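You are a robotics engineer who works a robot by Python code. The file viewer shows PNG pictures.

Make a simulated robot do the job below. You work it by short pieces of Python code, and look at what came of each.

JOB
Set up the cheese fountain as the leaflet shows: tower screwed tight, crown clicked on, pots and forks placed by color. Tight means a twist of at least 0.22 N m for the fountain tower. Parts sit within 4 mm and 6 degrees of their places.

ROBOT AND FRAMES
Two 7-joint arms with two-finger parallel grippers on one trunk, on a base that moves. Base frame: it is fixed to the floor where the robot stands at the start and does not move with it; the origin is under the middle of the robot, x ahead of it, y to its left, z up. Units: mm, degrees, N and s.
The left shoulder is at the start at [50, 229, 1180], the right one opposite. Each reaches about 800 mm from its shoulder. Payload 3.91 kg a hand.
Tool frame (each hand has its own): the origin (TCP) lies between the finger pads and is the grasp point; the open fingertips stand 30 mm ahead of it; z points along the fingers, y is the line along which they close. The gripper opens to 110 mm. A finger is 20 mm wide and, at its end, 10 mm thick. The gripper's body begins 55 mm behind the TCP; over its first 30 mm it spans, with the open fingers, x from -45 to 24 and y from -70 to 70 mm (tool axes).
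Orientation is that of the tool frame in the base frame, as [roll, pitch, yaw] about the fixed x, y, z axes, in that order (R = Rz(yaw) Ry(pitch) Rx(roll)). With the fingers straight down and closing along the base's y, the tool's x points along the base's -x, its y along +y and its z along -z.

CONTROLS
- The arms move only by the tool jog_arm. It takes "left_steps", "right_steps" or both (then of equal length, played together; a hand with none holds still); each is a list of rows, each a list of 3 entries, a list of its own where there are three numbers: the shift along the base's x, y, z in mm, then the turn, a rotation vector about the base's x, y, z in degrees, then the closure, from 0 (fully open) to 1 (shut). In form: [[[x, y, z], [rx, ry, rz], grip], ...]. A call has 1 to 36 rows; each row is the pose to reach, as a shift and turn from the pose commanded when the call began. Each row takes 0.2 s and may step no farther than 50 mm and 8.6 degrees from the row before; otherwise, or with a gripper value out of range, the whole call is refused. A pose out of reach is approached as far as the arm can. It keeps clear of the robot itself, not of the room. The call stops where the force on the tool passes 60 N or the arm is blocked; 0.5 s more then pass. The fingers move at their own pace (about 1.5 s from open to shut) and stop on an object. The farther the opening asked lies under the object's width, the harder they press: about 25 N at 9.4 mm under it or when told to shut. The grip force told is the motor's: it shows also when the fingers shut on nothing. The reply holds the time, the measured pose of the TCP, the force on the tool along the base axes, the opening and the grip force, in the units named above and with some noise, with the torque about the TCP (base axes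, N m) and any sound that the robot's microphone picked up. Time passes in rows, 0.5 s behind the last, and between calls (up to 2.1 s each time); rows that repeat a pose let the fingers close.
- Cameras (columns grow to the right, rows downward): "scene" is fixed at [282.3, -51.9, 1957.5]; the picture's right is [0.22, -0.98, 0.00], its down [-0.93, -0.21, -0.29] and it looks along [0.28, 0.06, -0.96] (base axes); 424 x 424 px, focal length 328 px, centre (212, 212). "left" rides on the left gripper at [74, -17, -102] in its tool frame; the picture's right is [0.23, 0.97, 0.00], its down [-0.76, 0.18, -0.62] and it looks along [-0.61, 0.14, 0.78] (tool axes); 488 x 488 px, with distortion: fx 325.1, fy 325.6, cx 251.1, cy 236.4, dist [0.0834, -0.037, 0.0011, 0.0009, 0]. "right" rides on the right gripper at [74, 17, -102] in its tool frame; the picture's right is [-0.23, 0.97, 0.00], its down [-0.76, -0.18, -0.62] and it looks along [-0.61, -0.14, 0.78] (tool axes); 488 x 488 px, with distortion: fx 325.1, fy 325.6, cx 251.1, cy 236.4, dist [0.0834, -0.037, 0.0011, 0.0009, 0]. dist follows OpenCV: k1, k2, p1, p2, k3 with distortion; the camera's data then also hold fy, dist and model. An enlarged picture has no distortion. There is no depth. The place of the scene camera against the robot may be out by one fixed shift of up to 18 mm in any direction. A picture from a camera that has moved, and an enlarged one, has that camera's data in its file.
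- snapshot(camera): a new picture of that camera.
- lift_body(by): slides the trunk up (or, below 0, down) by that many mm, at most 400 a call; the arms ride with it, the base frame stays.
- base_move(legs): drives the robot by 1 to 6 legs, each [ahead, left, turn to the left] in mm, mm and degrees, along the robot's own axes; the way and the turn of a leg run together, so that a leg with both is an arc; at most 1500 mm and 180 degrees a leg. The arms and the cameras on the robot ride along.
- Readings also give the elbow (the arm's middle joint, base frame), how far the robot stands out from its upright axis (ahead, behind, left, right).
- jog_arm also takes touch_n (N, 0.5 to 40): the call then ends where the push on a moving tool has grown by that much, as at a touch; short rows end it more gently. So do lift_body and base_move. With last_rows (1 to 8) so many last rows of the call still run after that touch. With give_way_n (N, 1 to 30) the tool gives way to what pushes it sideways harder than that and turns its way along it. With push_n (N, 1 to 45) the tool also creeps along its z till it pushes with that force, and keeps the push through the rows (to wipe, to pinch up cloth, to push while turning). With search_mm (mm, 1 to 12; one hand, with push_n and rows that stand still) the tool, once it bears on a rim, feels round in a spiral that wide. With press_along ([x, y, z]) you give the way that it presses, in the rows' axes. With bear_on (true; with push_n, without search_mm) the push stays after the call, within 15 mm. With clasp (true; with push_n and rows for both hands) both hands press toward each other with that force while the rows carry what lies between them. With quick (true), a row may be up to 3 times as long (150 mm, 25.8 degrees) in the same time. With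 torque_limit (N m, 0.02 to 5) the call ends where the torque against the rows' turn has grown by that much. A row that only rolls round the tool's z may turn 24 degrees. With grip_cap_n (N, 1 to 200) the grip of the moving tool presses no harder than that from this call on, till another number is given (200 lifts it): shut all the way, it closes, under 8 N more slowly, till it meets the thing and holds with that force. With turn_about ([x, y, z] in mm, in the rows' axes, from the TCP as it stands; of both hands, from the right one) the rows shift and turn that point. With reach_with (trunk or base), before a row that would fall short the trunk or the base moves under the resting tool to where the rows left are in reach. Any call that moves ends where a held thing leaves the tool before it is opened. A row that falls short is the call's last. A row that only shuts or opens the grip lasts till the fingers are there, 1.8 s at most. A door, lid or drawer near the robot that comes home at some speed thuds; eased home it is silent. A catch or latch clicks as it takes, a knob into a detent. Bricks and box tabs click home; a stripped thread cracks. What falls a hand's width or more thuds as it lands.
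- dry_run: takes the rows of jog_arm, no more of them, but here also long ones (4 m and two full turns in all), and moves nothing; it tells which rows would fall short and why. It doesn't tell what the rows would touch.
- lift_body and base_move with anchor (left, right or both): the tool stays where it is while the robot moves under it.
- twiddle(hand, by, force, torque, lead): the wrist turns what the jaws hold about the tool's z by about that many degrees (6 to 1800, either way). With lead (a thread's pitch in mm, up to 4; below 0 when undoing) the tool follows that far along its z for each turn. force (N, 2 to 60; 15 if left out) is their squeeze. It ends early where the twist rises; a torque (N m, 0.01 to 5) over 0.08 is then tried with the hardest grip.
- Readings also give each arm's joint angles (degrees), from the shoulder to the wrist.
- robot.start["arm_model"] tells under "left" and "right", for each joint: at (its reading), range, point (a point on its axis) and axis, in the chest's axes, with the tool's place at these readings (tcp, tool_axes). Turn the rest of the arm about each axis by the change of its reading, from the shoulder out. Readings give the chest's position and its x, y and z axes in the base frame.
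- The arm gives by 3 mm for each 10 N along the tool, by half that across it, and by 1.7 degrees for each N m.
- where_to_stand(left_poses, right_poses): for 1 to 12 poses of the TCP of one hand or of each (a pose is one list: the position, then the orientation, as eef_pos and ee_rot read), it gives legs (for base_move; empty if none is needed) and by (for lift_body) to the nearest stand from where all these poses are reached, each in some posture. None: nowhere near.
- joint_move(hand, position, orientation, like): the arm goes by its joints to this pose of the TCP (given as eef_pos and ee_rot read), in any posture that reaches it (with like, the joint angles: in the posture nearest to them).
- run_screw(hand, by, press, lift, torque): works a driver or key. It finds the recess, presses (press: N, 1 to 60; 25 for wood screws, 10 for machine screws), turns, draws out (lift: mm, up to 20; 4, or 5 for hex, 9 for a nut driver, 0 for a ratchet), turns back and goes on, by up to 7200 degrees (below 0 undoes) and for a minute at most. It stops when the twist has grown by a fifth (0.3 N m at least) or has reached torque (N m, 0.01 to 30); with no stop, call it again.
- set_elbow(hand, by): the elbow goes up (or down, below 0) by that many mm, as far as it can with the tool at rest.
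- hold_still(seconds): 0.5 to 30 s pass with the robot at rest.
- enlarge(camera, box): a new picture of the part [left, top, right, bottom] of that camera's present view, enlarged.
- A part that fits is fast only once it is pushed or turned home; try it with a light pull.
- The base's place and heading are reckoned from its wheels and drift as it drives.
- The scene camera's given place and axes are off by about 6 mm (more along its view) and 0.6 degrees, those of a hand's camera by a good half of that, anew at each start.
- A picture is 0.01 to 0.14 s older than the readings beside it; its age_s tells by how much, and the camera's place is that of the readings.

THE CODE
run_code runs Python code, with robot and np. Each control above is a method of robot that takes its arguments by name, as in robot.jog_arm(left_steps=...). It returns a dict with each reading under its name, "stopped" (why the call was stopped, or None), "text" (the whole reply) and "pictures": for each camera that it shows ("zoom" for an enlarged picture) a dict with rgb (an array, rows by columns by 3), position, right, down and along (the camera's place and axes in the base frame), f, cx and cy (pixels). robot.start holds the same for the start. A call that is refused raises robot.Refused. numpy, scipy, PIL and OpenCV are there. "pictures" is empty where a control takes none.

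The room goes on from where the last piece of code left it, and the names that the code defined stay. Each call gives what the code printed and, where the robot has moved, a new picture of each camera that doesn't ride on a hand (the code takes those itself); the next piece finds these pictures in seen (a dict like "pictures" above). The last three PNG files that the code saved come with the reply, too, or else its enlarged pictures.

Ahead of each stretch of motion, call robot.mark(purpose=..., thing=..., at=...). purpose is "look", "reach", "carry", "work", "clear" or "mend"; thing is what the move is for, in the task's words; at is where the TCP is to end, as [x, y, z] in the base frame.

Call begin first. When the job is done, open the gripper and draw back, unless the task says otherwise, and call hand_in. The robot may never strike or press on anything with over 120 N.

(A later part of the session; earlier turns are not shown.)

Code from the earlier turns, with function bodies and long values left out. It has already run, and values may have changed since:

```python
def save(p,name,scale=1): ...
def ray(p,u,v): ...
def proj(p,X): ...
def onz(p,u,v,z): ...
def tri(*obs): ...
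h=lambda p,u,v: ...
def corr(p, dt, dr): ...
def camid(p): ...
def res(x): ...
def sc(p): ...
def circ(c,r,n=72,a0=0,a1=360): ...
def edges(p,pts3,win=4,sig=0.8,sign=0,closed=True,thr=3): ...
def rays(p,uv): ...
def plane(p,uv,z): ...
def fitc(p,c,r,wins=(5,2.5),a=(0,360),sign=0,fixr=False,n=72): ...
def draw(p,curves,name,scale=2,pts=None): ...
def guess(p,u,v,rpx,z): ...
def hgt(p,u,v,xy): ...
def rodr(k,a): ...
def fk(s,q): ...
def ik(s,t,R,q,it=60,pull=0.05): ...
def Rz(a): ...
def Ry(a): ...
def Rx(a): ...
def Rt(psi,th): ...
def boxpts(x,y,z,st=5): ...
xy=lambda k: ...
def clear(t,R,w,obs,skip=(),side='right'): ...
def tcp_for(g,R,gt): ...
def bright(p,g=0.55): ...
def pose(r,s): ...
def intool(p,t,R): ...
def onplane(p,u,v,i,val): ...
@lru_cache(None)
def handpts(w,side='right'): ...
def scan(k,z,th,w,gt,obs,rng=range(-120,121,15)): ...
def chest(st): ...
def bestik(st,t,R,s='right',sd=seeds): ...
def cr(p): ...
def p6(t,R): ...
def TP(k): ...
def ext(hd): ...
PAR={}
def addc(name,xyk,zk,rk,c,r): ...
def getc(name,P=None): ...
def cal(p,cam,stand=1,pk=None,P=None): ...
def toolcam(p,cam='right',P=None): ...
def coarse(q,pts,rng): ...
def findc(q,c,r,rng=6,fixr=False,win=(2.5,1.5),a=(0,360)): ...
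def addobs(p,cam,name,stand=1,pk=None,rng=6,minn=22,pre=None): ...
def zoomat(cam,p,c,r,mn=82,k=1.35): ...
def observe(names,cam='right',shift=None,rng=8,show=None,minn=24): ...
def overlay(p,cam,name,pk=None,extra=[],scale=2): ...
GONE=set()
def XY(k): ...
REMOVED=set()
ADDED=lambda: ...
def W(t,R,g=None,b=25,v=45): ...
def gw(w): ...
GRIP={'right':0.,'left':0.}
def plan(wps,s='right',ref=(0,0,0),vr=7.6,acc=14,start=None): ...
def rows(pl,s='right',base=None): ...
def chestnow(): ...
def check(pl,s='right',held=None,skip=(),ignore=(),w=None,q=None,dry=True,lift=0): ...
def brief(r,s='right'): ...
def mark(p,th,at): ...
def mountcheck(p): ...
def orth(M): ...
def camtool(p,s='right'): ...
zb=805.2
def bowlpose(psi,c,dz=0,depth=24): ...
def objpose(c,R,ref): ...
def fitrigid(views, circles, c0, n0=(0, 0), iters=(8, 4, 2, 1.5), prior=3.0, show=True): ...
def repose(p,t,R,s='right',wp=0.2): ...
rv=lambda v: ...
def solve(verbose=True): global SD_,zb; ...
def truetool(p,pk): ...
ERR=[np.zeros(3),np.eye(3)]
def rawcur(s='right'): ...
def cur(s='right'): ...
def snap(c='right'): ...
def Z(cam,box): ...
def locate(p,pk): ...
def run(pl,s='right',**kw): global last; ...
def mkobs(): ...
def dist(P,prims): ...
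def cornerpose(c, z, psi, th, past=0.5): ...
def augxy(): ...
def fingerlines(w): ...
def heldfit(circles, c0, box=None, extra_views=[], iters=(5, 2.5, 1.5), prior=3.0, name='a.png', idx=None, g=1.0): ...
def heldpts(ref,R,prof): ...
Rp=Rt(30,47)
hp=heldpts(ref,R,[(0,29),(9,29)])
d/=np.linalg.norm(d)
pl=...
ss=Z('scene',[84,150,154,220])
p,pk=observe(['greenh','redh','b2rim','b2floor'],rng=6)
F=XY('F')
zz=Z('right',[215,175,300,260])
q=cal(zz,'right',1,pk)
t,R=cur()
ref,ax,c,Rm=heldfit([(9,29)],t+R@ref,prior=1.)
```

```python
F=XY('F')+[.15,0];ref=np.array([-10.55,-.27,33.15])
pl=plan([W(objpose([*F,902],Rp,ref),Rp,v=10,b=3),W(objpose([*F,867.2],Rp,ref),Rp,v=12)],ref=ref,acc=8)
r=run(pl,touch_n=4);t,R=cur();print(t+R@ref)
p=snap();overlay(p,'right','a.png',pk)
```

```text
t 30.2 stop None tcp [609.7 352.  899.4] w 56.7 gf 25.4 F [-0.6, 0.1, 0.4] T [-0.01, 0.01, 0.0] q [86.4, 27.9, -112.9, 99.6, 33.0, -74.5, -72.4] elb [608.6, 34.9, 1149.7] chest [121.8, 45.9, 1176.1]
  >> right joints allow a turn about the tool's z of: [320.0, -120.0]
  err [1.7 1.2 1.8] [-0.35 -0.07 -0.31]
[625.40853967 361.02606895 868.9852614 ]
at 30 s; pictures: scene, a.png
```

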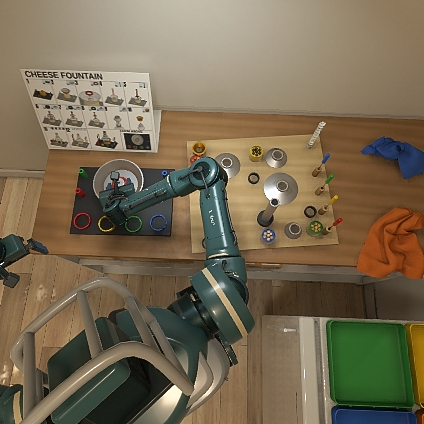

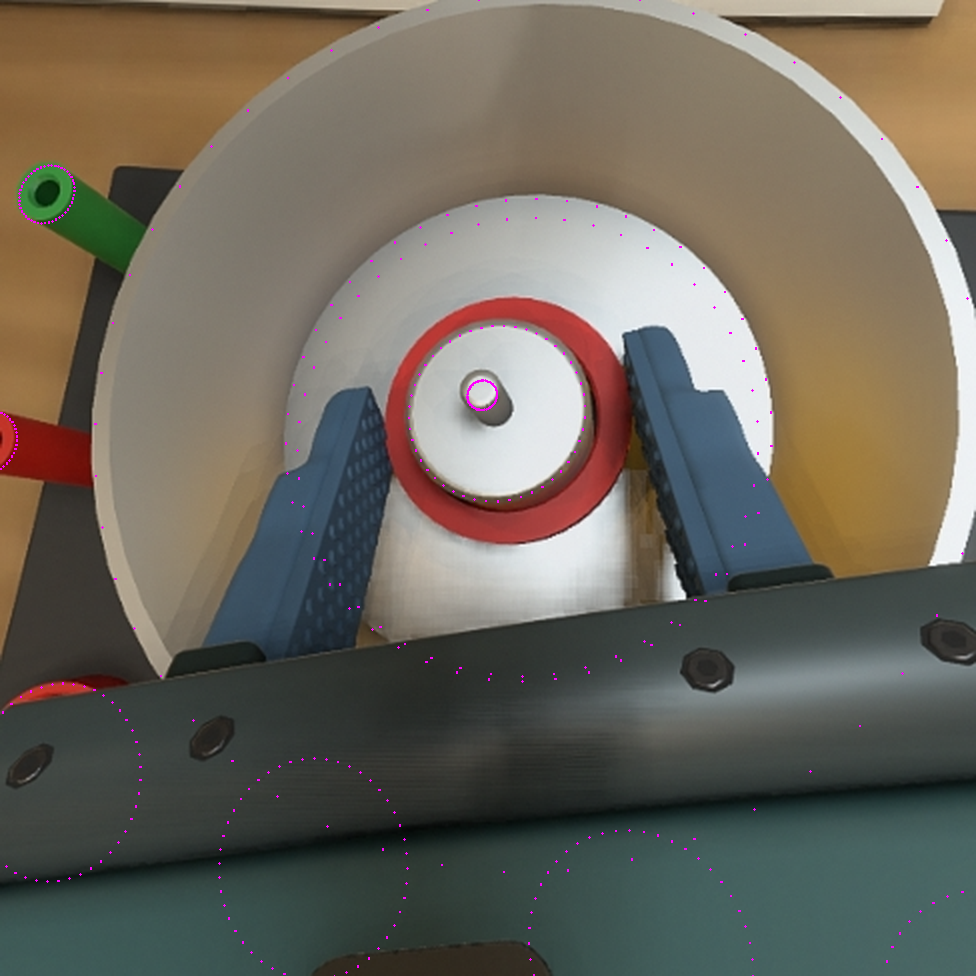

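```python
t,R=cur();back=t-R[:,2]*25+[0,0,32]
mark('clear','red seal',back);GRIP['right']=gw(68)
pl=[(t,R,gw(68))]+plan([W(back,R,gw(68),v=35)],acc=22);check(pl,dry=False);run(pl)
p=snap();save(p,'b.png',2)
ERR[0]=np.array([.6,.3,0]);ERR[1]=np.eye(3)
AUG=augxy();THA=40;Ra=Rt(-38,THA);ta=tcp_for([*AUG,zb+78],Ra,(0,0,8));hov=ta-Ra[:,2]*62
pl=plan([W([650,260,1010],Rt(10,45),gw(60),b=60),W(hov+[-70,60,25],Ra,gw(44),b=50),W(hov,Ra,gw(44))]);q=check(pl)
check(plan([W(ta,Ra,gw(44),v=20)],start=(hov,Ra)),q=q,w=44,dry=False,skip=('auger',));
```

```text
4 rows; ik err 0.0 margin 34 q_end [  89.   30. -107.  107.   37.  -81.  -75.] elbow [ 615.   25. 1167.] | body/bowl:4.7@0 fing/base:7.7@0 fing/bowl:22.0@0 body/base:46.9@0 fing/board:64.9@0 body/greenring:81.2@0
t 31.6 stop None tcp [592.4 342.7 949.1] w 68.1 gf 0.1 F [-0.5, -0.6, -0.5] T [0.04, 0.02, 0.0] q [90.9, 29.7, -110.5, 106.7, 37.2, -79.9, -73.1] elb [615.1, 28.4, 1179.9] chest [121.2, 45.4, 1181.2]
  >> right joints allow a turn about the tool's z of: [320.0, -120.0]
  err [-1.4 -0.3  0.6] [0.06 0.03 0.07]
19 rows; ik err 0.0 margin 22 q_end [  83.   88. -102.   68.   56.  -59. -100.] elbow [ 563. -271. 1173.] | fing/auger:18.1@18 body/bluefork:33.0@18 fing/base:33.4@1 fing/bowl:38.0@0 fing/bluefork:52.1@18 body/auger:55.0@18
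dry: every row is in reach
5 rows; ik err 0.0 margin 44 q_end [  72.   79. -102.   47.   66.  -46. -106.] elbow [ 589. -232. 1152.] | body/auger:11.7@4 body/bluefork:26.2@4 fing/bluefork:41.1@0 fing/board:54.7@4 body/bluestand:65.5@4 fing/bluestand:69.9@1
at 32 s; pictures: scene, b.png
```

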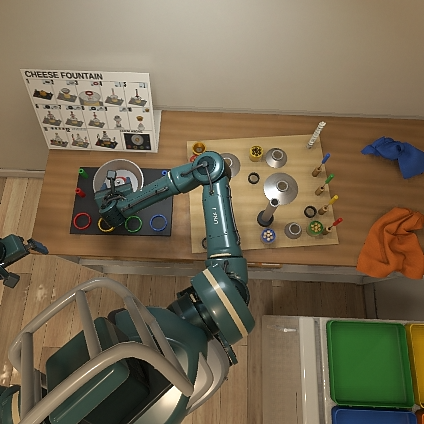

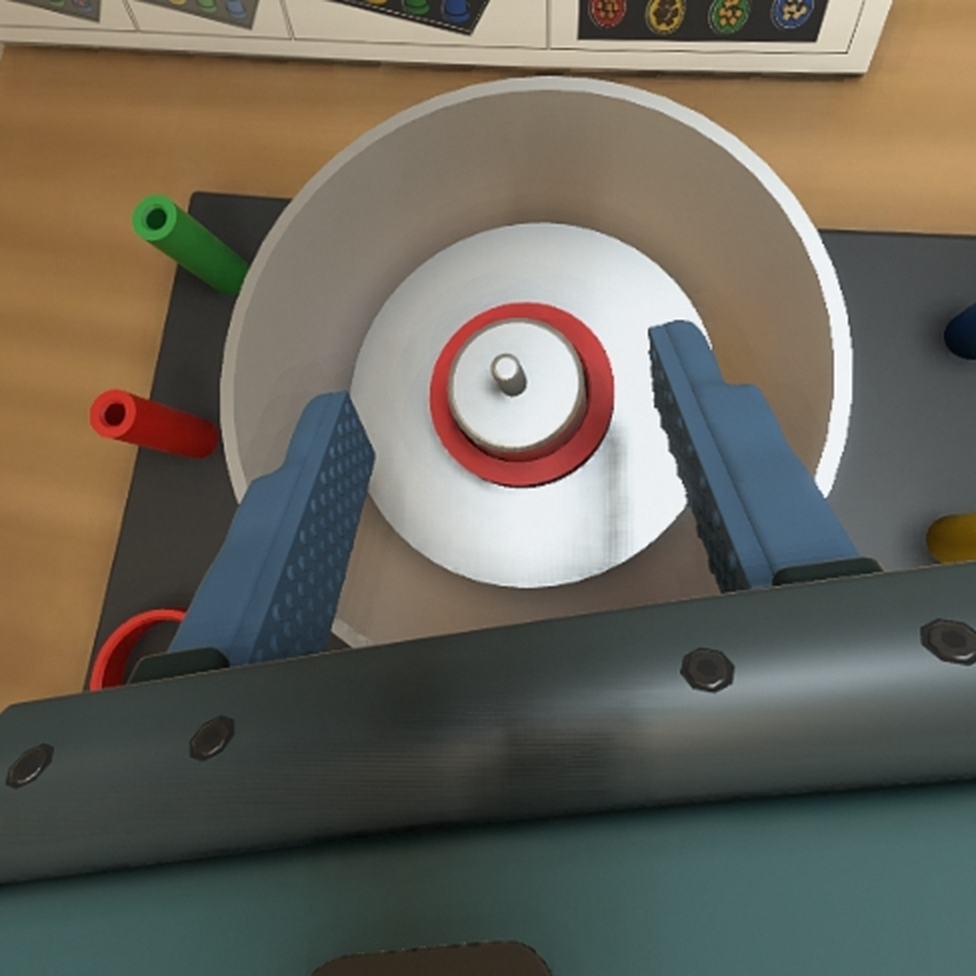

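```python
addc('seal2','seal2','seal2','seal',[*(F+[1,.7]),876.4],29)
p,pk=observe(['greenh','redh','b2rim','b2floor','seal2'],rng=6);solve(False);print(XY('seal2')-XY('F'),PAR['z:seal2'])
mark('reach','auger',ta);run(pl)
addc('augtop','augtop','augtop','augtop',[*AUG,zb+169.5],4);addc('aughub','aug','aughub','aughub',[*AUG,zb+20],9)
p=snap();overlay(p,'right','a.png',extra=[circ([*AUG,zb],9)])
```

```text
greenh:[-0.3  1.5] dr0.04 n70 | redh:[-0.8  1.4] dr0.04 n38 | b2rim:[-0.3  0.6] dr0.71 n48 | b2floor:[-0.4  0.5] dr0.43 n58 | seal2:[-0.4  0.6] dr0.22 n71
obs 97 bad [] zb 806.5 F [623.3 360.1] right [ 0.05 -4.77 -0.49  0.17 -0.03 -0.02]
[1.05335677 0.59649717] [876.85786326]
t 35.9 stop None tcp [ 929.8 -248.4  937. ] w 44.2 gf 0.1 F [0.4, -0.2, -0.2] T [0.02, 0.01, -0.01] q [87.0, 88.3, -106.7, 67.3, 56.1, -58.1, -99.8] elb [564.6, -272.5, 1175.3] chest [121.8, 47.3, 1180.3]
  >> right joints allow a turn about the tool's z of: [270.0, -70.0]
  err [ 1.6 -1.1 -1. ] [0.12 0.03 0.06]
at 36 s; pictures: scene, a.png
```

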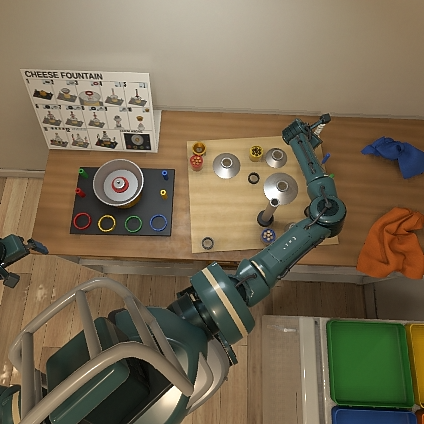

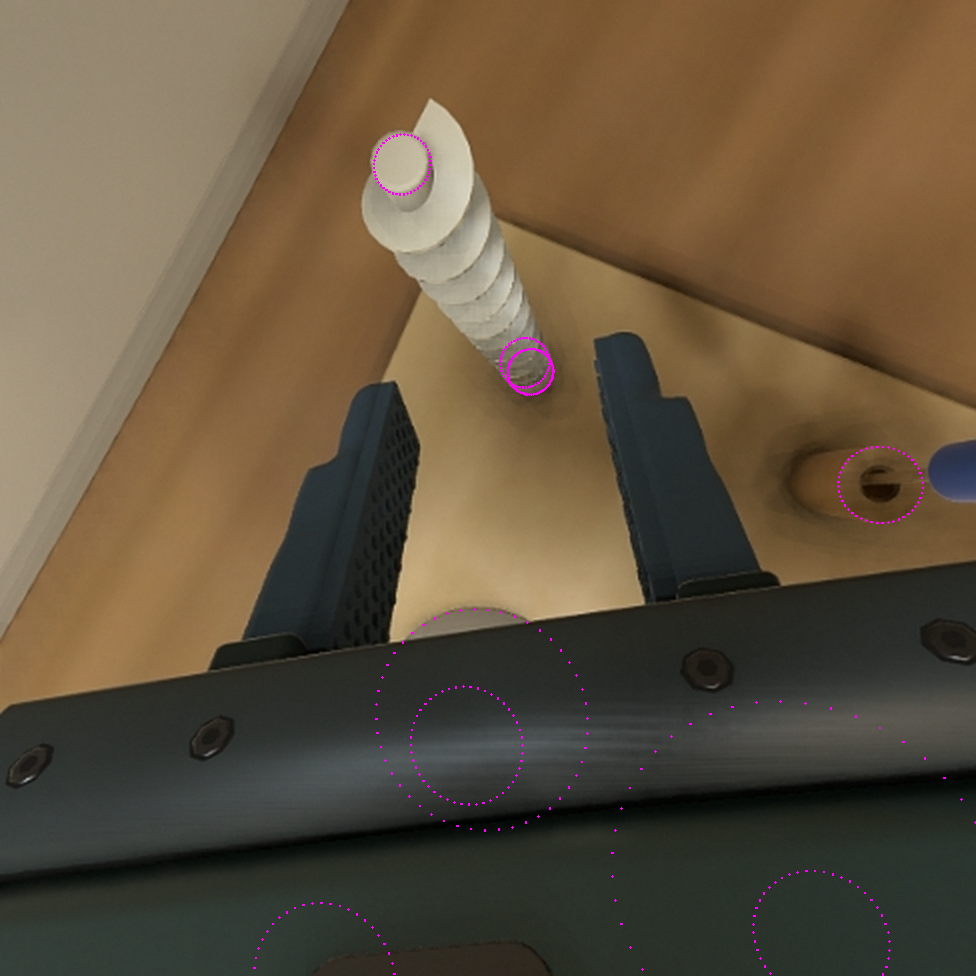

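```python
p,pk=observe(['bluestand'],rng=4);solve(False);locate(p,pk);AUG=augxy()
za1=Z('right',[160,40,242,122]);q=cal(za1,'right',1,pk);print(findc(q,[*AUG,zb+169.5],4.1,5)[:2],AUG)
ta=tcp_for([*AUG,zb+78],Ra,(0,0,8))
pl=plan([W(ta,Ra,gw(34),v=22)]);r=run(pl)
t,R=cur();print('axis in tool',R.T@(np.r_[AUG,zb+78]-t))
p=snap();overlay(p,'right','a.png',pk,extra=[circ([*AUG,zb],9)])
```

```text
bluestand:[ 0.3 -0.2] dr0.02 n48
obs 98 bad [] zb 806.4 F [623.3 360.2] right [ 0.05 -4.77 -0.49  0.17 -0.02 -0.02]
local error [-0.03  0.07 -0.36] [ 0.03  0.03 -0.02] sd [0.55 0.52 0.64 0.09 0.09 0.1 ]
(array([ 964.63663971, -274.73972245,  975.94506096]), np.float64(4.116414086029313)) [ 964.41965959 -274.69348191]
t 37.2 stop None tcp [ 959.5 -269.1  889.6] w 34.2 gf 0.0 F [0.2, -0.2, -0.5] T [0.02, 0.01, 0.01] q [77.4, 78.3, -110.1, 47.7, 67.6, -45.0, -104.7] elb [590.4, -226.8, 1157.7] chest [121.8, 47.3, 1180.3]
  >> right joints allow a turn about the tool's z of: [280.0, -60.0]
  err [-0.9  2.5 -1.3] [-0.15  0.04  0.15]
axis in tool [2.56803883 1.42290488 8.42863942]
at 37 s; pictures: scene, a.png
```

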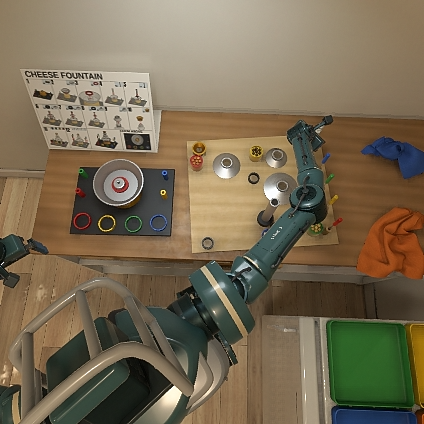

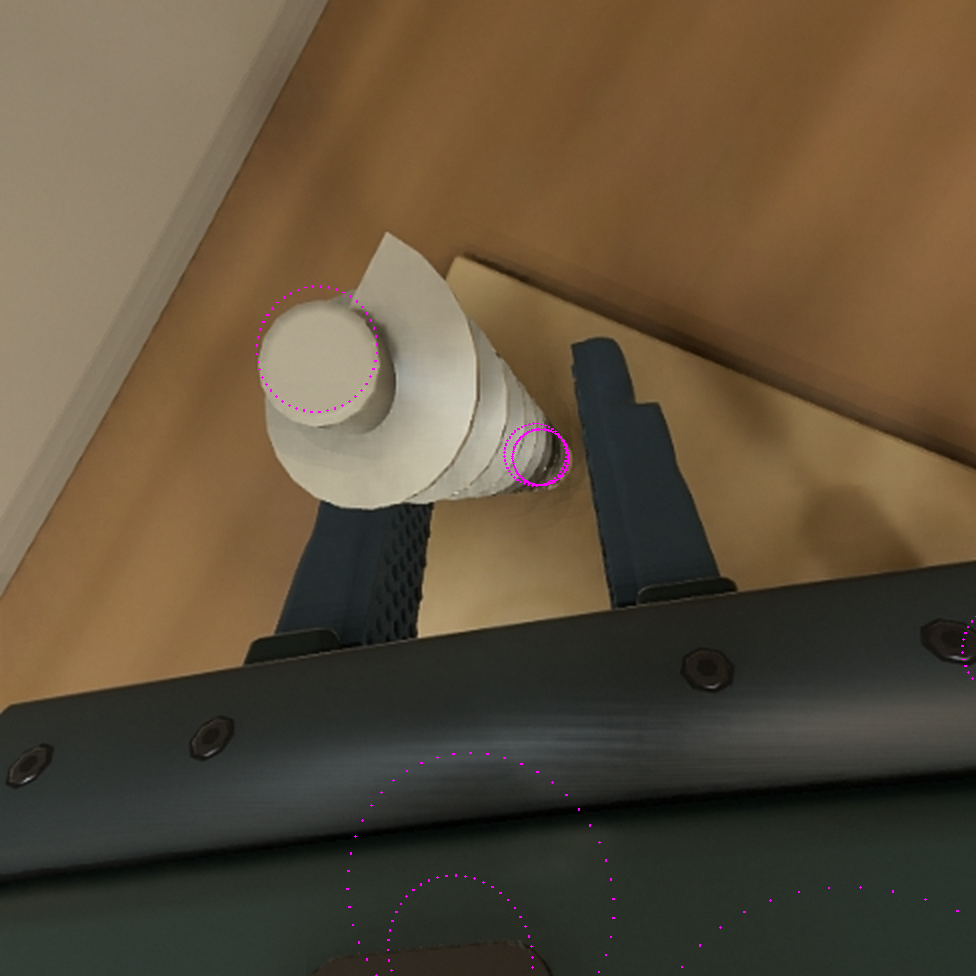

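```python
t,R=cur();tg=t+R@np.array([1.0,1.4,.8])
r=run([(tg,R,gw(32)),(tg,R,gw(8))])
def handcam(z):
    t,R=cur();m=toolcam(z);q=dict(m);q['position']=t+R@m['position']
    for k in('right','down','along'):q[k]=R@m[k]
    return q
za2=Z('right',[110,105,300,295]);q=handcam(za2);t,R=cur()
ct=findc(q,[*AUG,zb+169.5],4.1,25);print(ct[:2],AUG)
draw(q,[circ(ct[0],ct[1]),circ([*AUG,zb],9),circ([*AUG,zb+20],9)],'a.png')
```

```text
t 38.1 stop None tcp [ 959.1 -272.6  888.6] w 17.8 gf 23.6 F [0.4, 0.4, 0.5] T [0.01, 0.01, 0.03] q [77.3, 78.7, -110.1, 47.8, 67.6, -44.8, -104.9] elb [591.3, -231.4, 1152.7] chest [121.7, 47.3, 1180.3]
  >> right joints allow a turn about the tool's z of: [280.0, -60.0]
  err [-0.6 -1.6 -1. ] [0. 0. 0.]
(array([ 962.85442414, -274.94604619,  975.94506096]), np.float64(4.084558175580351)) [ 964.41965959 -274.69348191]
at 38 s; pictures: scene, a.png
```

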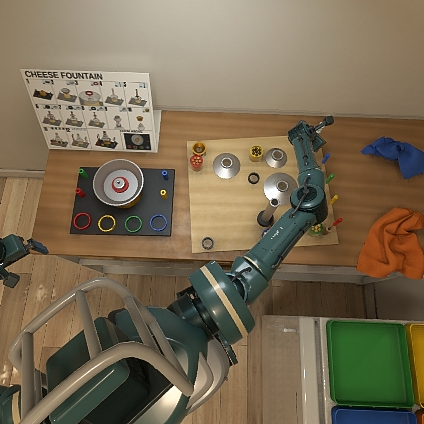

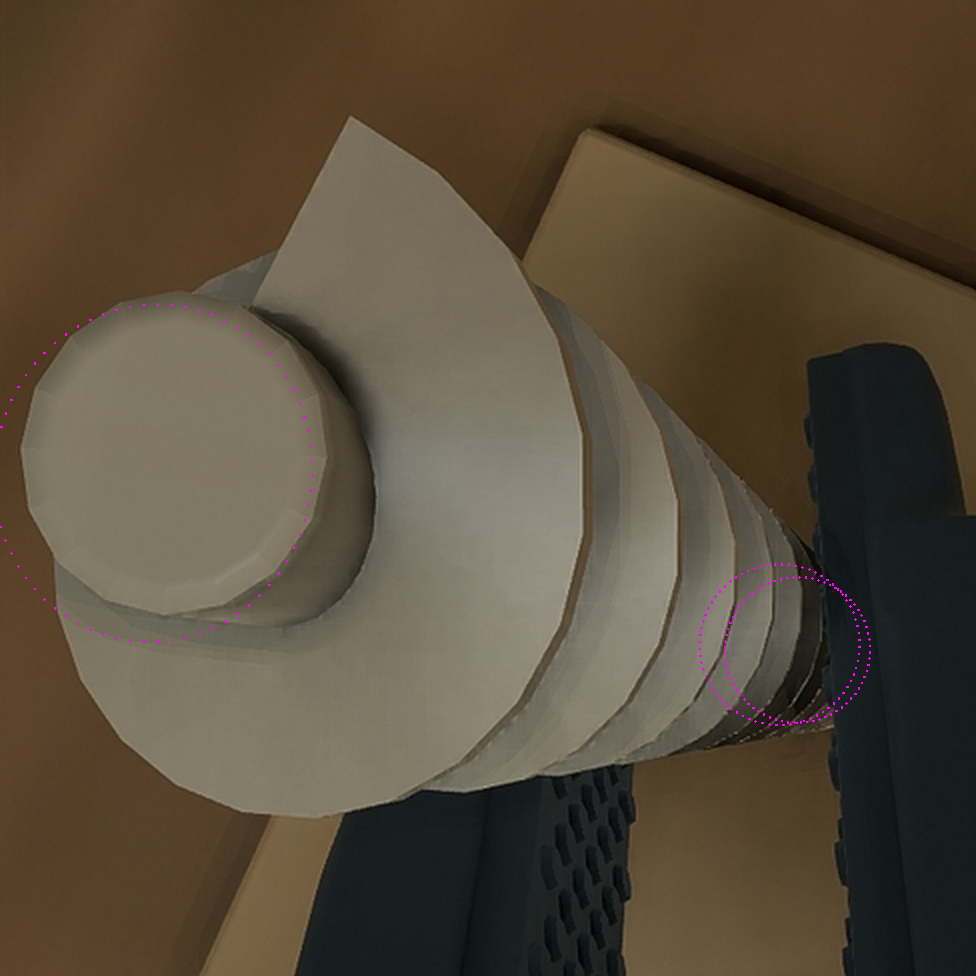

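```python
za3=Z('right',[205,150,287,232+28]) if False else Z('right',[195,165,295,265]);q3=handcam(za3)
def silh(q,c,ax,r,L):
    v=q['position']-c;v=v-(v@ax)*ax;D=np.linalg.norm(v);e1=v/D;e2=np.cross(ax,e1);a=np.arccos(r/D)
    return [c+r*(np.cos(a)*e1+s*np.sin(a)*e2)+np.linspace(*L,40)[:,None]*ax for s in(1,-1)]
ctop=fitc(q,onz(q,174/2,452/2,zb+169),3.9,wins=(5,3));print(ctop[:2],ctop[3])
c0=ctop[0];ez=np.array([0,0,1.])
draw(bright(q3,.6),silh(q3,c0,ez,10.0,(-145,-5))+[circ(c0,ctop[1])],'a.png')
draw(bright(q,.7),silh(q,c0,ez,10.0,(-145,-5))+[circ(c0,ctop[1])],'b.png')
print(R.T@(c0-t),R.T@(c0-[0,0,169]-t))
```

```text
(array([ 963.01609373, -275.54835415,  975.44506096]), np.float64(3.9252250267682847)) 0.020482392040387154
[ 59.93228849   0.18894178 -63.54235503] [-48.83496907  -0.24963824  65.8040455 ]
at 38 s; pictures: a.png, b.png
```

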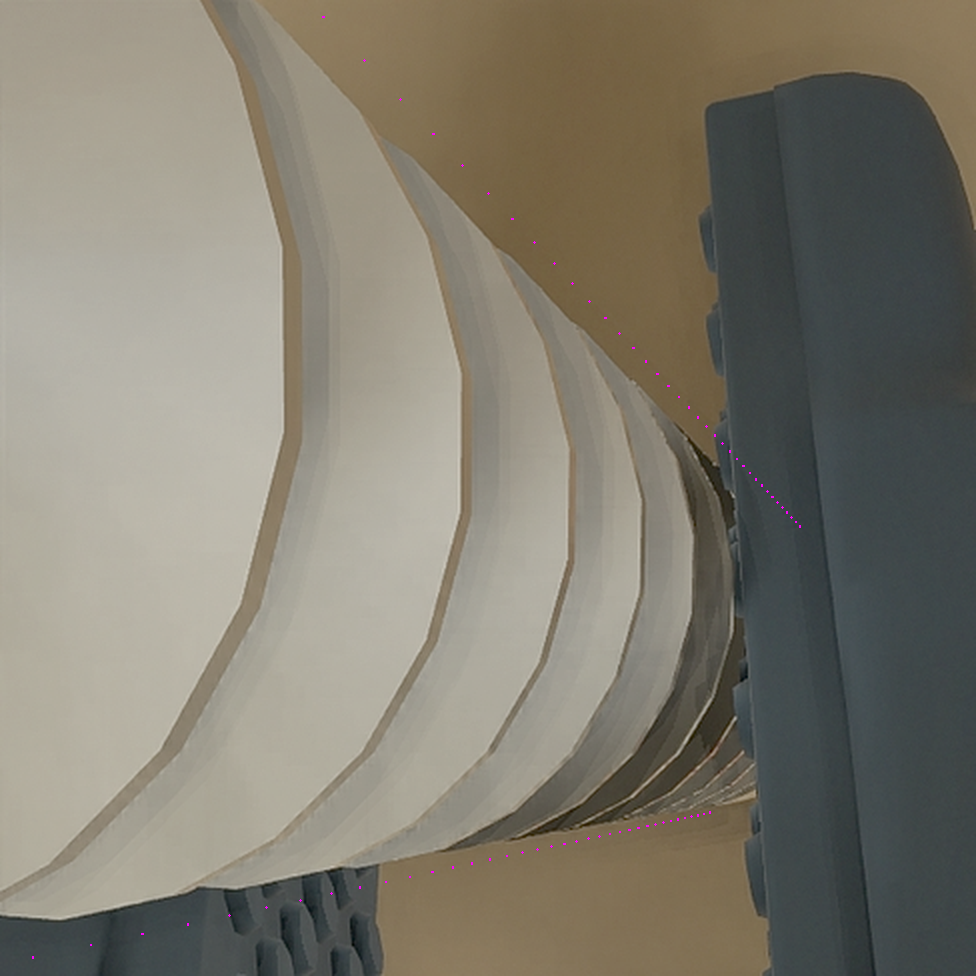

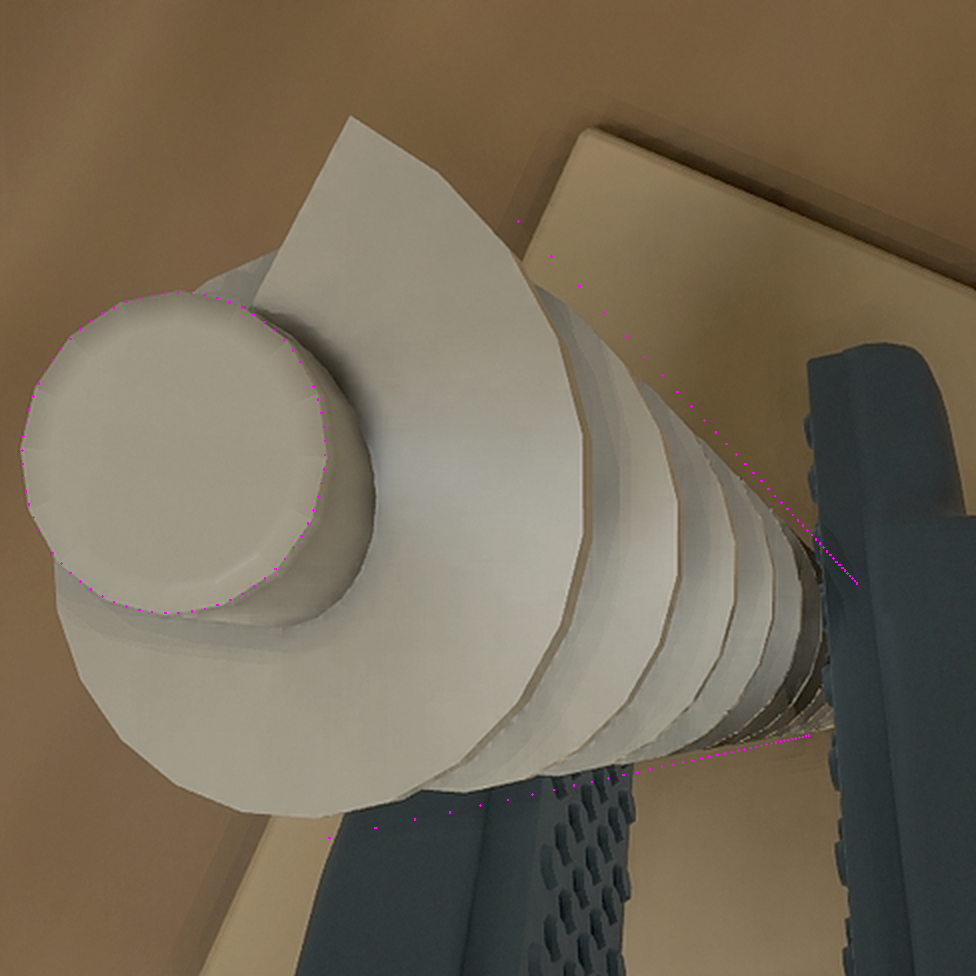

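```python
REMOVED.add('auger');GONE|={'augtop','aughub'}
t,R=cur();ref=R.T@(c0-[0,0,169]-t);axA=R.T@ez;F=XY('F')+[.15,0]
Rp=Rz(68)@R;hp=heldpts(ref,R,[(0,9.5),(80,9.5),(169,9.5)])
ERRF=np.array([.8,.3,0.])
pl=plan([W(t+[0,0,40],R,b=15,v=20),W(objpose([860,-130,920],Rz(10)@R,ref),Rz(10)@R,b=70),W(objpose([*F,945],Rp,ref),Rp,b=22),W(objpose([*F,912],Rp,ref),Rp,v=14)],ref=ref,acc=11)
q=check(pl,held=hp,w=18)
mark('carry','auger',objpose([*F,891.6],Rp,ref));run(pl)
p,pk=observe(['greenh','redh','b2rim','b2floor','seal2'],rng=8);solve(False);locate(p,pk);F=XY('F')+[.15,0]
za2=Z('right',[110,105,300,295]);q=handcam(za2);t,R=cur()
ctop=fitc(q,t+R@(ref+169*axA),3.9,wins=(5,3));print(R.T@(ctop[0]-t),ctop[1],'hub',t+R@ref,F,'axis',R@axA)
draw(bright(q,.7),silh(q,ctop[0],R@axA,9.4,(-145,-5))+[circ(ctop[0],ctop[1]),circ([*F,891.6],17.8)],'a.png')
ss=Z('scene',[84,150,154,220]);draw(cal(ss,'scene'),[circ(t+R@ref,9),circ([*F,906],2.5,12)],'b.png')
```

```text
22 rows; ik err 0.0 margin 24 q_end [ 86.  33. -93. 101.  46. -83. -92.] elbow [ 618.   16. 1162.] | held/base:8.4@21 body/bluefork:24.6@1 held/bowl:41.1@16 held/t3:52.2@4 fing/base:58.9@21 fing/board:59.9@0
dry: every row is in reach
t 42.9 stop None tcp [622.1 358.4 995.5] w 17.8 gf 23.9 F [-1.0, -0.4, -0.5] T [-0.02, 0.0, 0.04] q [91.2, 32.3, -98.2, 100.1, 49.1, -80.2, -89.6] elb [616.8, 18.8, 1178.4] chest [121.5, 46.0, 1177.1]
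  >> right joints allow a turn about the tool's z of: [340.0, -100.0]
  err [2.9 0.8 1.3] [ 0.24  0.11 -0.31]
greenh:[-0.2  0.5] dr-0.00 n72 | redh:[-0.2  0.6] dr-0.02 n72 | b2rim:[-0.1  0.6] dr0.08 n38 | b2floor:[-0.   0.6] dr0.06 n39 | seal2:miss
obs 102 bad [] zb 806.4 F [623.3 360.2] right [ 0.07 -4.76 -0.49  0.17 -0.03 -0.02]
local error [ 0.02 -0.66 -0.13] [-0.03 -0.01 -0.06] sd [0.43 0.45 0.34 0.08 0.07 0.05]
[ 59.91465852   0.20687098 -63.55721927] 3.9698076402091034 hub [626.32158727 360.51842335 913.575485  ] [623.47035553 360.24991749] axis [ 0.00113304 -0.00329845  0.99999392]
at 43 s; pictures: scene, a.png, b.png
```

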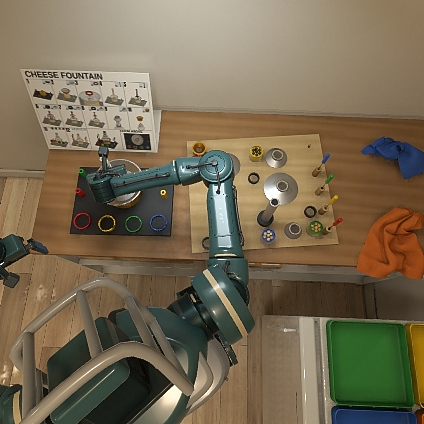

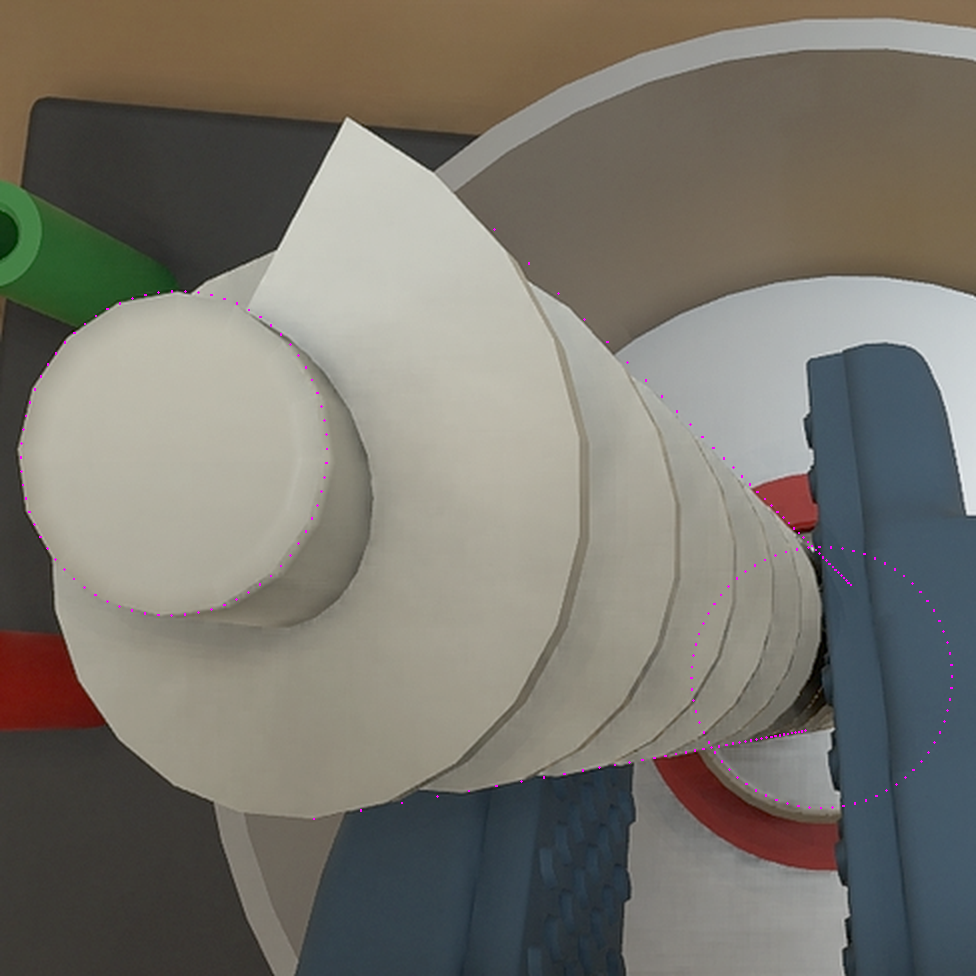

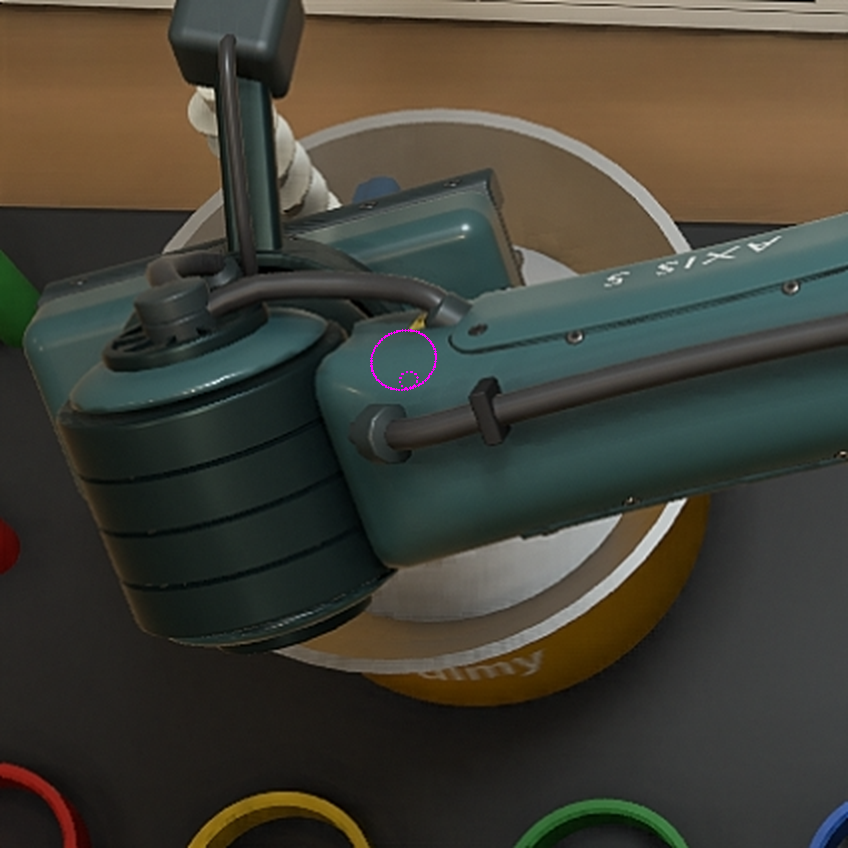

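```python
tprev=cur()[0]
last=robot.hold_still(seconds=1.0);brief(last);print(rawcur()[0])
p,pk=observe(['greenh','redh','b2rim','b2floor'],rng=8);solve(False);locate(p,pk);t,R=cur();print('moved',t-tprev,'hub',t+R@ref)
```

```text
t 43.9 stop None tcp [622.1 358.4 995.9] w 17.8 gf 24.0 F [-0.4, 0.3, 0.4] T [0.0, 0.03, 0.0] q [91.3, 32.3, -98.2, 100.1, 49.2, -80.3, -89.7] elb [618.8, 16.8, 1179.6] chest [121.5, 46.0, 1177.1]
[622.1 358.4 995.9]
greenh:[0.  0.3] dr-0.01 n72 | redh:[0.  0.3] dr-0.02 n72 | b2rim:[-0.   0.4] dr0.03 n38 | b2floor:[0.  0.4] dr0.03 n39
obs 106 bad [] zb 806.4 F [623.3 360.3] right [ 0.09 -4.75 -0.48  0.17 -0.04 -0.01]
local error [-0.01 -0.54  0.02] [ 0.01  0.01 -0.  ] sd [0.42 0.43 0.32 0.07 0.07 0.05]
moved [-0.02948351  0.119957    0.55470646] hub [626.31447818 360.59487813 914.12988087]
at 44 s; pictures: scene, 219_zoom.png, 220_zoom.png, 221_zoom.png
```

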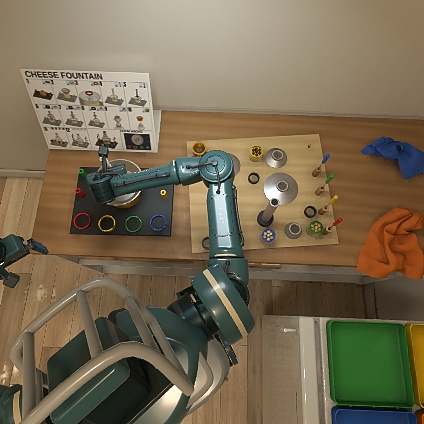

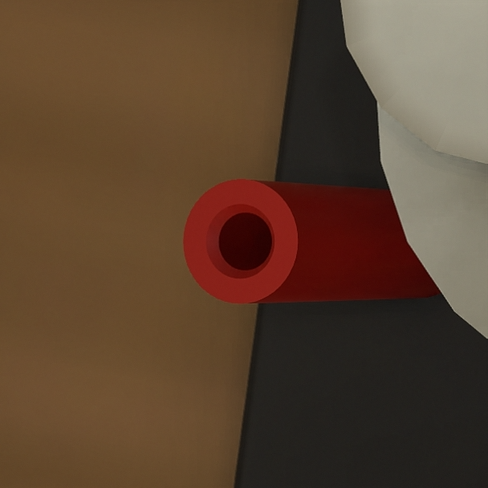

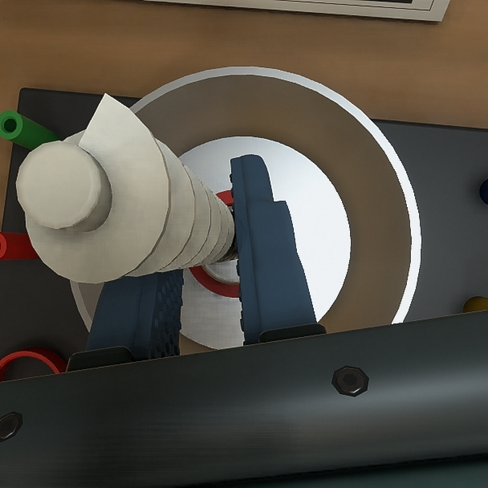

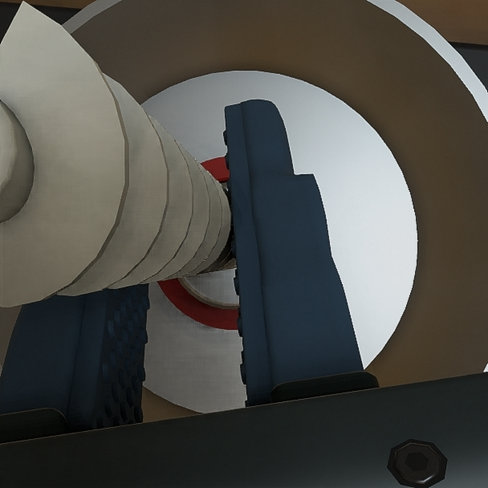

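```python
F=XY('F')+[.15,0];t,R=cur();aim=F+[.6,0]
pl=plan([W(objpose([*aim,909],R,ref),R,v=5,b=1.5),W(objpose([*aim,890],R,ref),R,v=7)],ref=ref,acc=5)
r=run(pl,touch_n=4);t,R=cur();print('hub',t+R@ref,F)
za2=Z('right',[110,105,300,295]);q=handcam(za2)
ctop=fitc(q,t+R@(ref+169*axA),3.9,wins=(5,3));print(R.T@(ctop[0]-t),ctop[1],ctop[0])
draw(bright(q,.7),silh(q,ctop[0],R@axA,9.4,(-145,-5))+[circ(ctop[0],ctop[1]),circ([*F,891.6],17.8)],'a.png')
```

```text
t 45.8 stop stopped in row 5 (right hand): the force on the tool changed by as much as was asked; the commanded pose now lies on the row's line, as far along as the tool got tcp [619.1 357.4 975.6] w 17.8 gf 23.6 F [0.6, 0.2, 0.3] T [-0.03, -0.04, 0.05] q [89.1, 31.9, -99.3, 100.0, 46.7, -79.3, -87.9] elb [615.9, 20.1, 1167.2] chest [121.4, 46.0, 1177.0]
  >> right joints allow a turn about the tool's z of: [340.0, -100.0] / stopped in row 5 (right hand): the force on the tool changed by as much as was asked; the commanded pose now lies on the row's line, as far along as the tool got
  err [-0.8 -0.7  3.8] [ 0.05 -0.09 -0.  ]
hub [623.43834999 359.66581304 893.83877748] [623.46552253 360.30448073]
[ 59.95295354   0.08428936 -63.52486172] 3.974450259410683 [ 623.29929443  359.15567046 1062.83762445]
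at 46 s; pictures: scene, a.png
```

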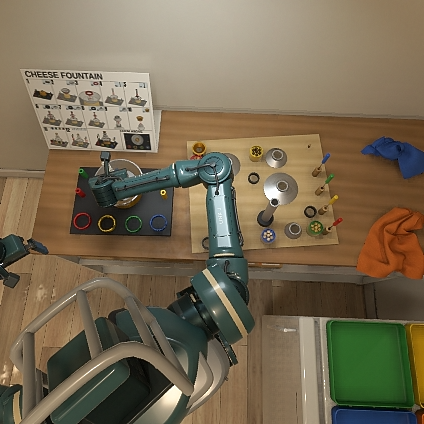

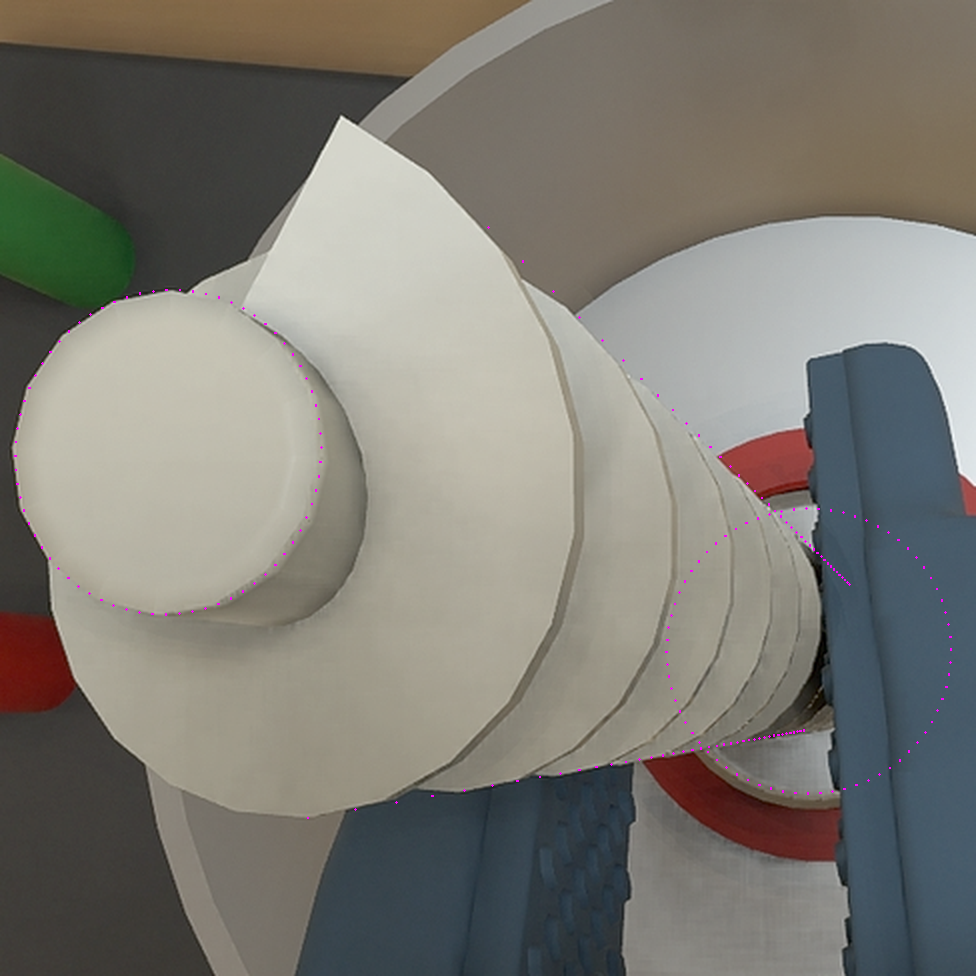

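```python
t,R=cur();mark('clear','auger',t+[0,0,90])
r=run([(t,R,gw(50))]);GRIP['right']=gw(50)
last=robot.lift_body(by=90);brief(last);print(last['trunk travel left (down, up)'])
ADDED=lambda:{'auger2':[(XY('F'),9.6,9.6,891,1062)]}
p,pk=observe(['greenh','redh','b2rim','b2floor','seal2'],rng=8);solve(False);locate(p,pk)
overlay(p,'right','a.png',pk,extra=[circ([*F,1060.8],4),circ([*F,891.6],9)])
ss=Z('scene',[70,130,140,200]);draw(cal(ss,'scene'),[circ([*F,1060.8],4),circ([*F,891.6],9)],'b.png')
```

```text
t 46.6 stop None tcp [619.1 357.3 975.5] w 49.7 gf 0.0 F [-0.4, 0.9, -0.7] T [0.03, -0.01, 0.02] q [89.1, 31.9, -99.2, 100.0, 46.7, -79.3, -87.9] elb [615.9, 20.1, 1167.2] chest [121.4, 46.0, 1177.1]
  >> right joints allow a turn about the tool's z of: [340.0, -100.0]
  err [ 0.  -0.1 -0.1] [-0.05  0.09  0.  ]
t 48.3 stop None tcp [ 617.2  357.6 1062.8] w 49.7 gf 0.2 F [-0.1, 0.0, -0.2] T [0.05, 0.02, -0.02] q [88.6, 31.9, -99.2, 100.1, 46.3, -79.3, -87.8] elb [617.2, 18.2, 1258.4] chest [121.2, 46.4, 1270.5]
[-488.0, 15.0]
greenh:[-1.3 -0. ] dr-0.02 n71 | redh:[-1. -0.] dr-0.02 n72 | b2rim:[-1.   0.5] dr-0.24 n43 | b2floor:[-0.9  0.5] dr-0.15 n51 | seal2:[-0.9  0.5] dr-0.09 n54
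obs 111 bad [] zb 806.4 F [623.2 360.3] right [ 0.1  -4.75 -0.49  0.17 -0.04 -0.02]
local error [ 0.89 -0.38  0.65] [ 0.01 -0.05 -0.12] sd [0.43 0.47 0.31 0.07 0.06 0.05]
at 48 s; pictures: scene, a.png, b.png
```

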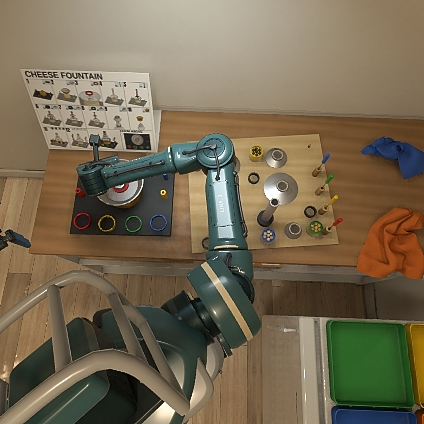

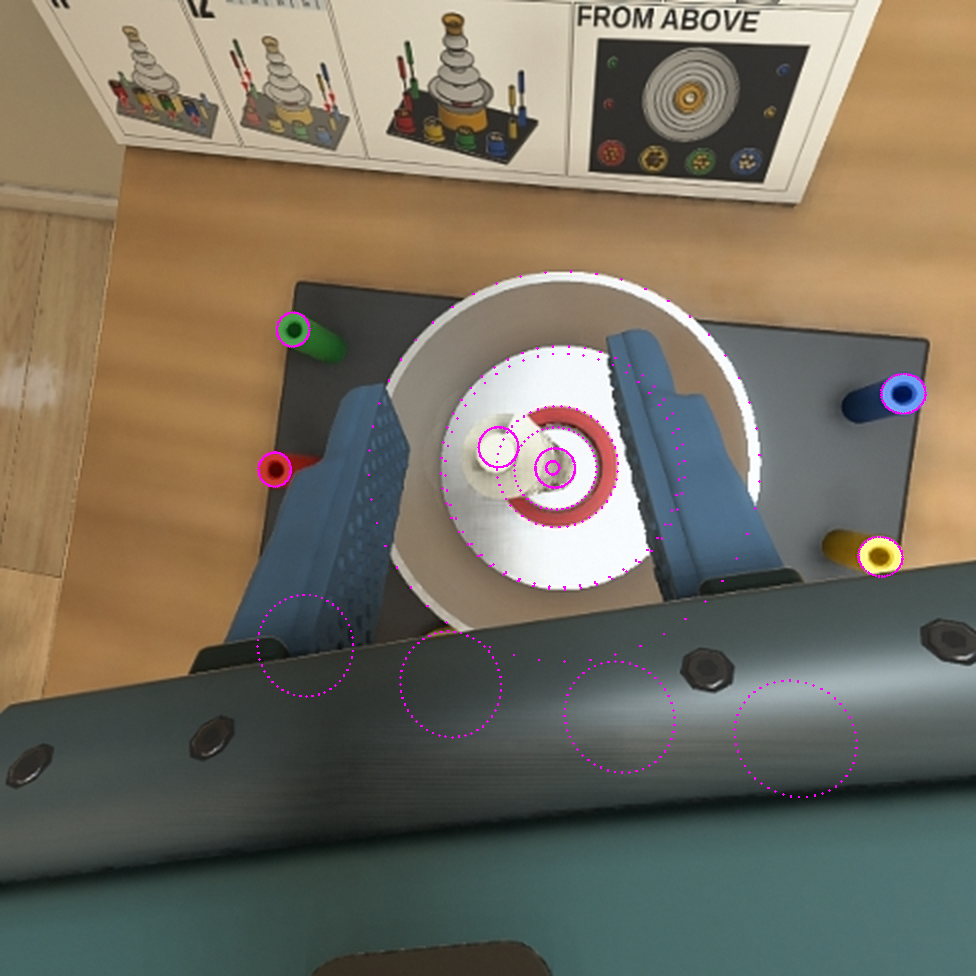

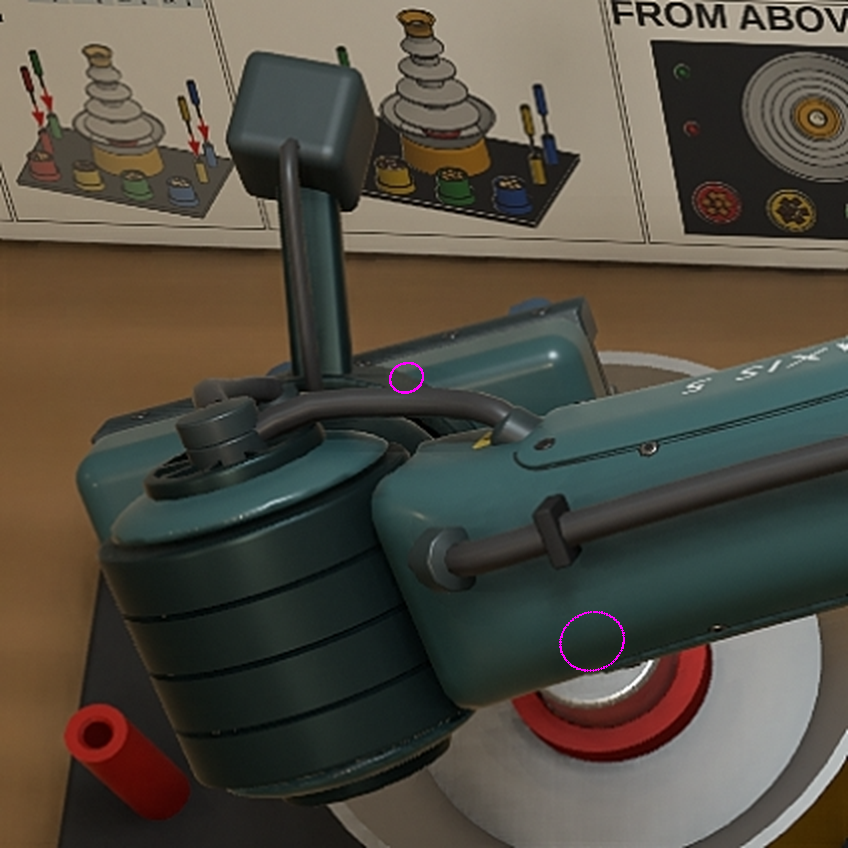

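```python
addc('a2top','a2top','a2top','a2top',[*F,1060.8],3.95);c,r=getc('a2top')
print(addobs(zoomat('right',p,c,r),'right','a2top',1,pk,rng=6))
for nm in('blueh','yelh'):print(addobs(zoomat('right',p,*getc(nm)),'right',nm,1,pk,rng=4))
t,R=cur();RT=Rt(-10,0);TOWH=193.6
tt=np.r_[XY('tower'),zb+TOWH-38];hov=tt+[0,0,84]
pl=plan([W(t+[-42,-32,45],R,gw(54),b=35),W(hov+[0,60,45],RT,gw(56),b=50),W(hov,RT,gw(56))]);q=check(pl)
q=check(plan([W(tt,RT,gw(50))],start=(hov,RT)),q=q,dry=False,skip=('tower',))
RF_=Rt(25,0)
check(plan([W(tt+[0,0,150],RT),W([*(F-[0,90]),1235],RF_),W([*F,1235],RF_),W([*F,1035],RF_)],start=(tt,RT)),q=q,dry=False,skip=('tower','auger2'));
```

```text
(array([ 622.94714739,  360.50668072, 1060.8       ]), np.float64(3.925533958529682), 26, 0.03634380553244454)
(array([708.48250163, 224.9081702 , 861.4940608 ]), np.float64(9.009025936591463), 72, 0.005582938965235762)
(array([635.00607386, 209.28218853, 861.4940608 ]), np.float64(9.013780044132817), 57, 0.0071466429153606015)
16 rows; ik err 0.0 margin 10 q_end [  85.  120.  -94.  122.   88.  -81. -122.] elbow [ 424. -369. 1282.] | fing/auger2:13.9@1 fing/tower:20.6@15 body/auger2:62.2@0 body/tower:100.6@15 fing/base:135.2@0 arm/auger2:142.2@0
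dry: every row is in reach
5 rows; ik err 0.0 margin 22 q_end [  78.  115. -106.  118.   81.  -63. -119.] elbow [ 454. -357. 1289.] | body/tower:16.6@4 fing/bluepot:83.7@4 arm/tower:96.6@4 fing/t4:111.0@4 fing/board:125.6@4 fing/greenpot:137.7@4
23 rows; ik err 0.0 margin 2 q_end [  84.   23.  -88.   66.   85.  -87. -116.] elbow [ 598.   61. 1241.] | body/tower:25.2@0 body/auger2:28.0@22 fing/bluepot:91.8@0 fing/base:101.3@22 arm/tower:105.2@0 arm/auger2:108.0@22
at 48 s; pictures: scene, 236_zoom.png, 237_zoom.png, 238_zoom.png
```

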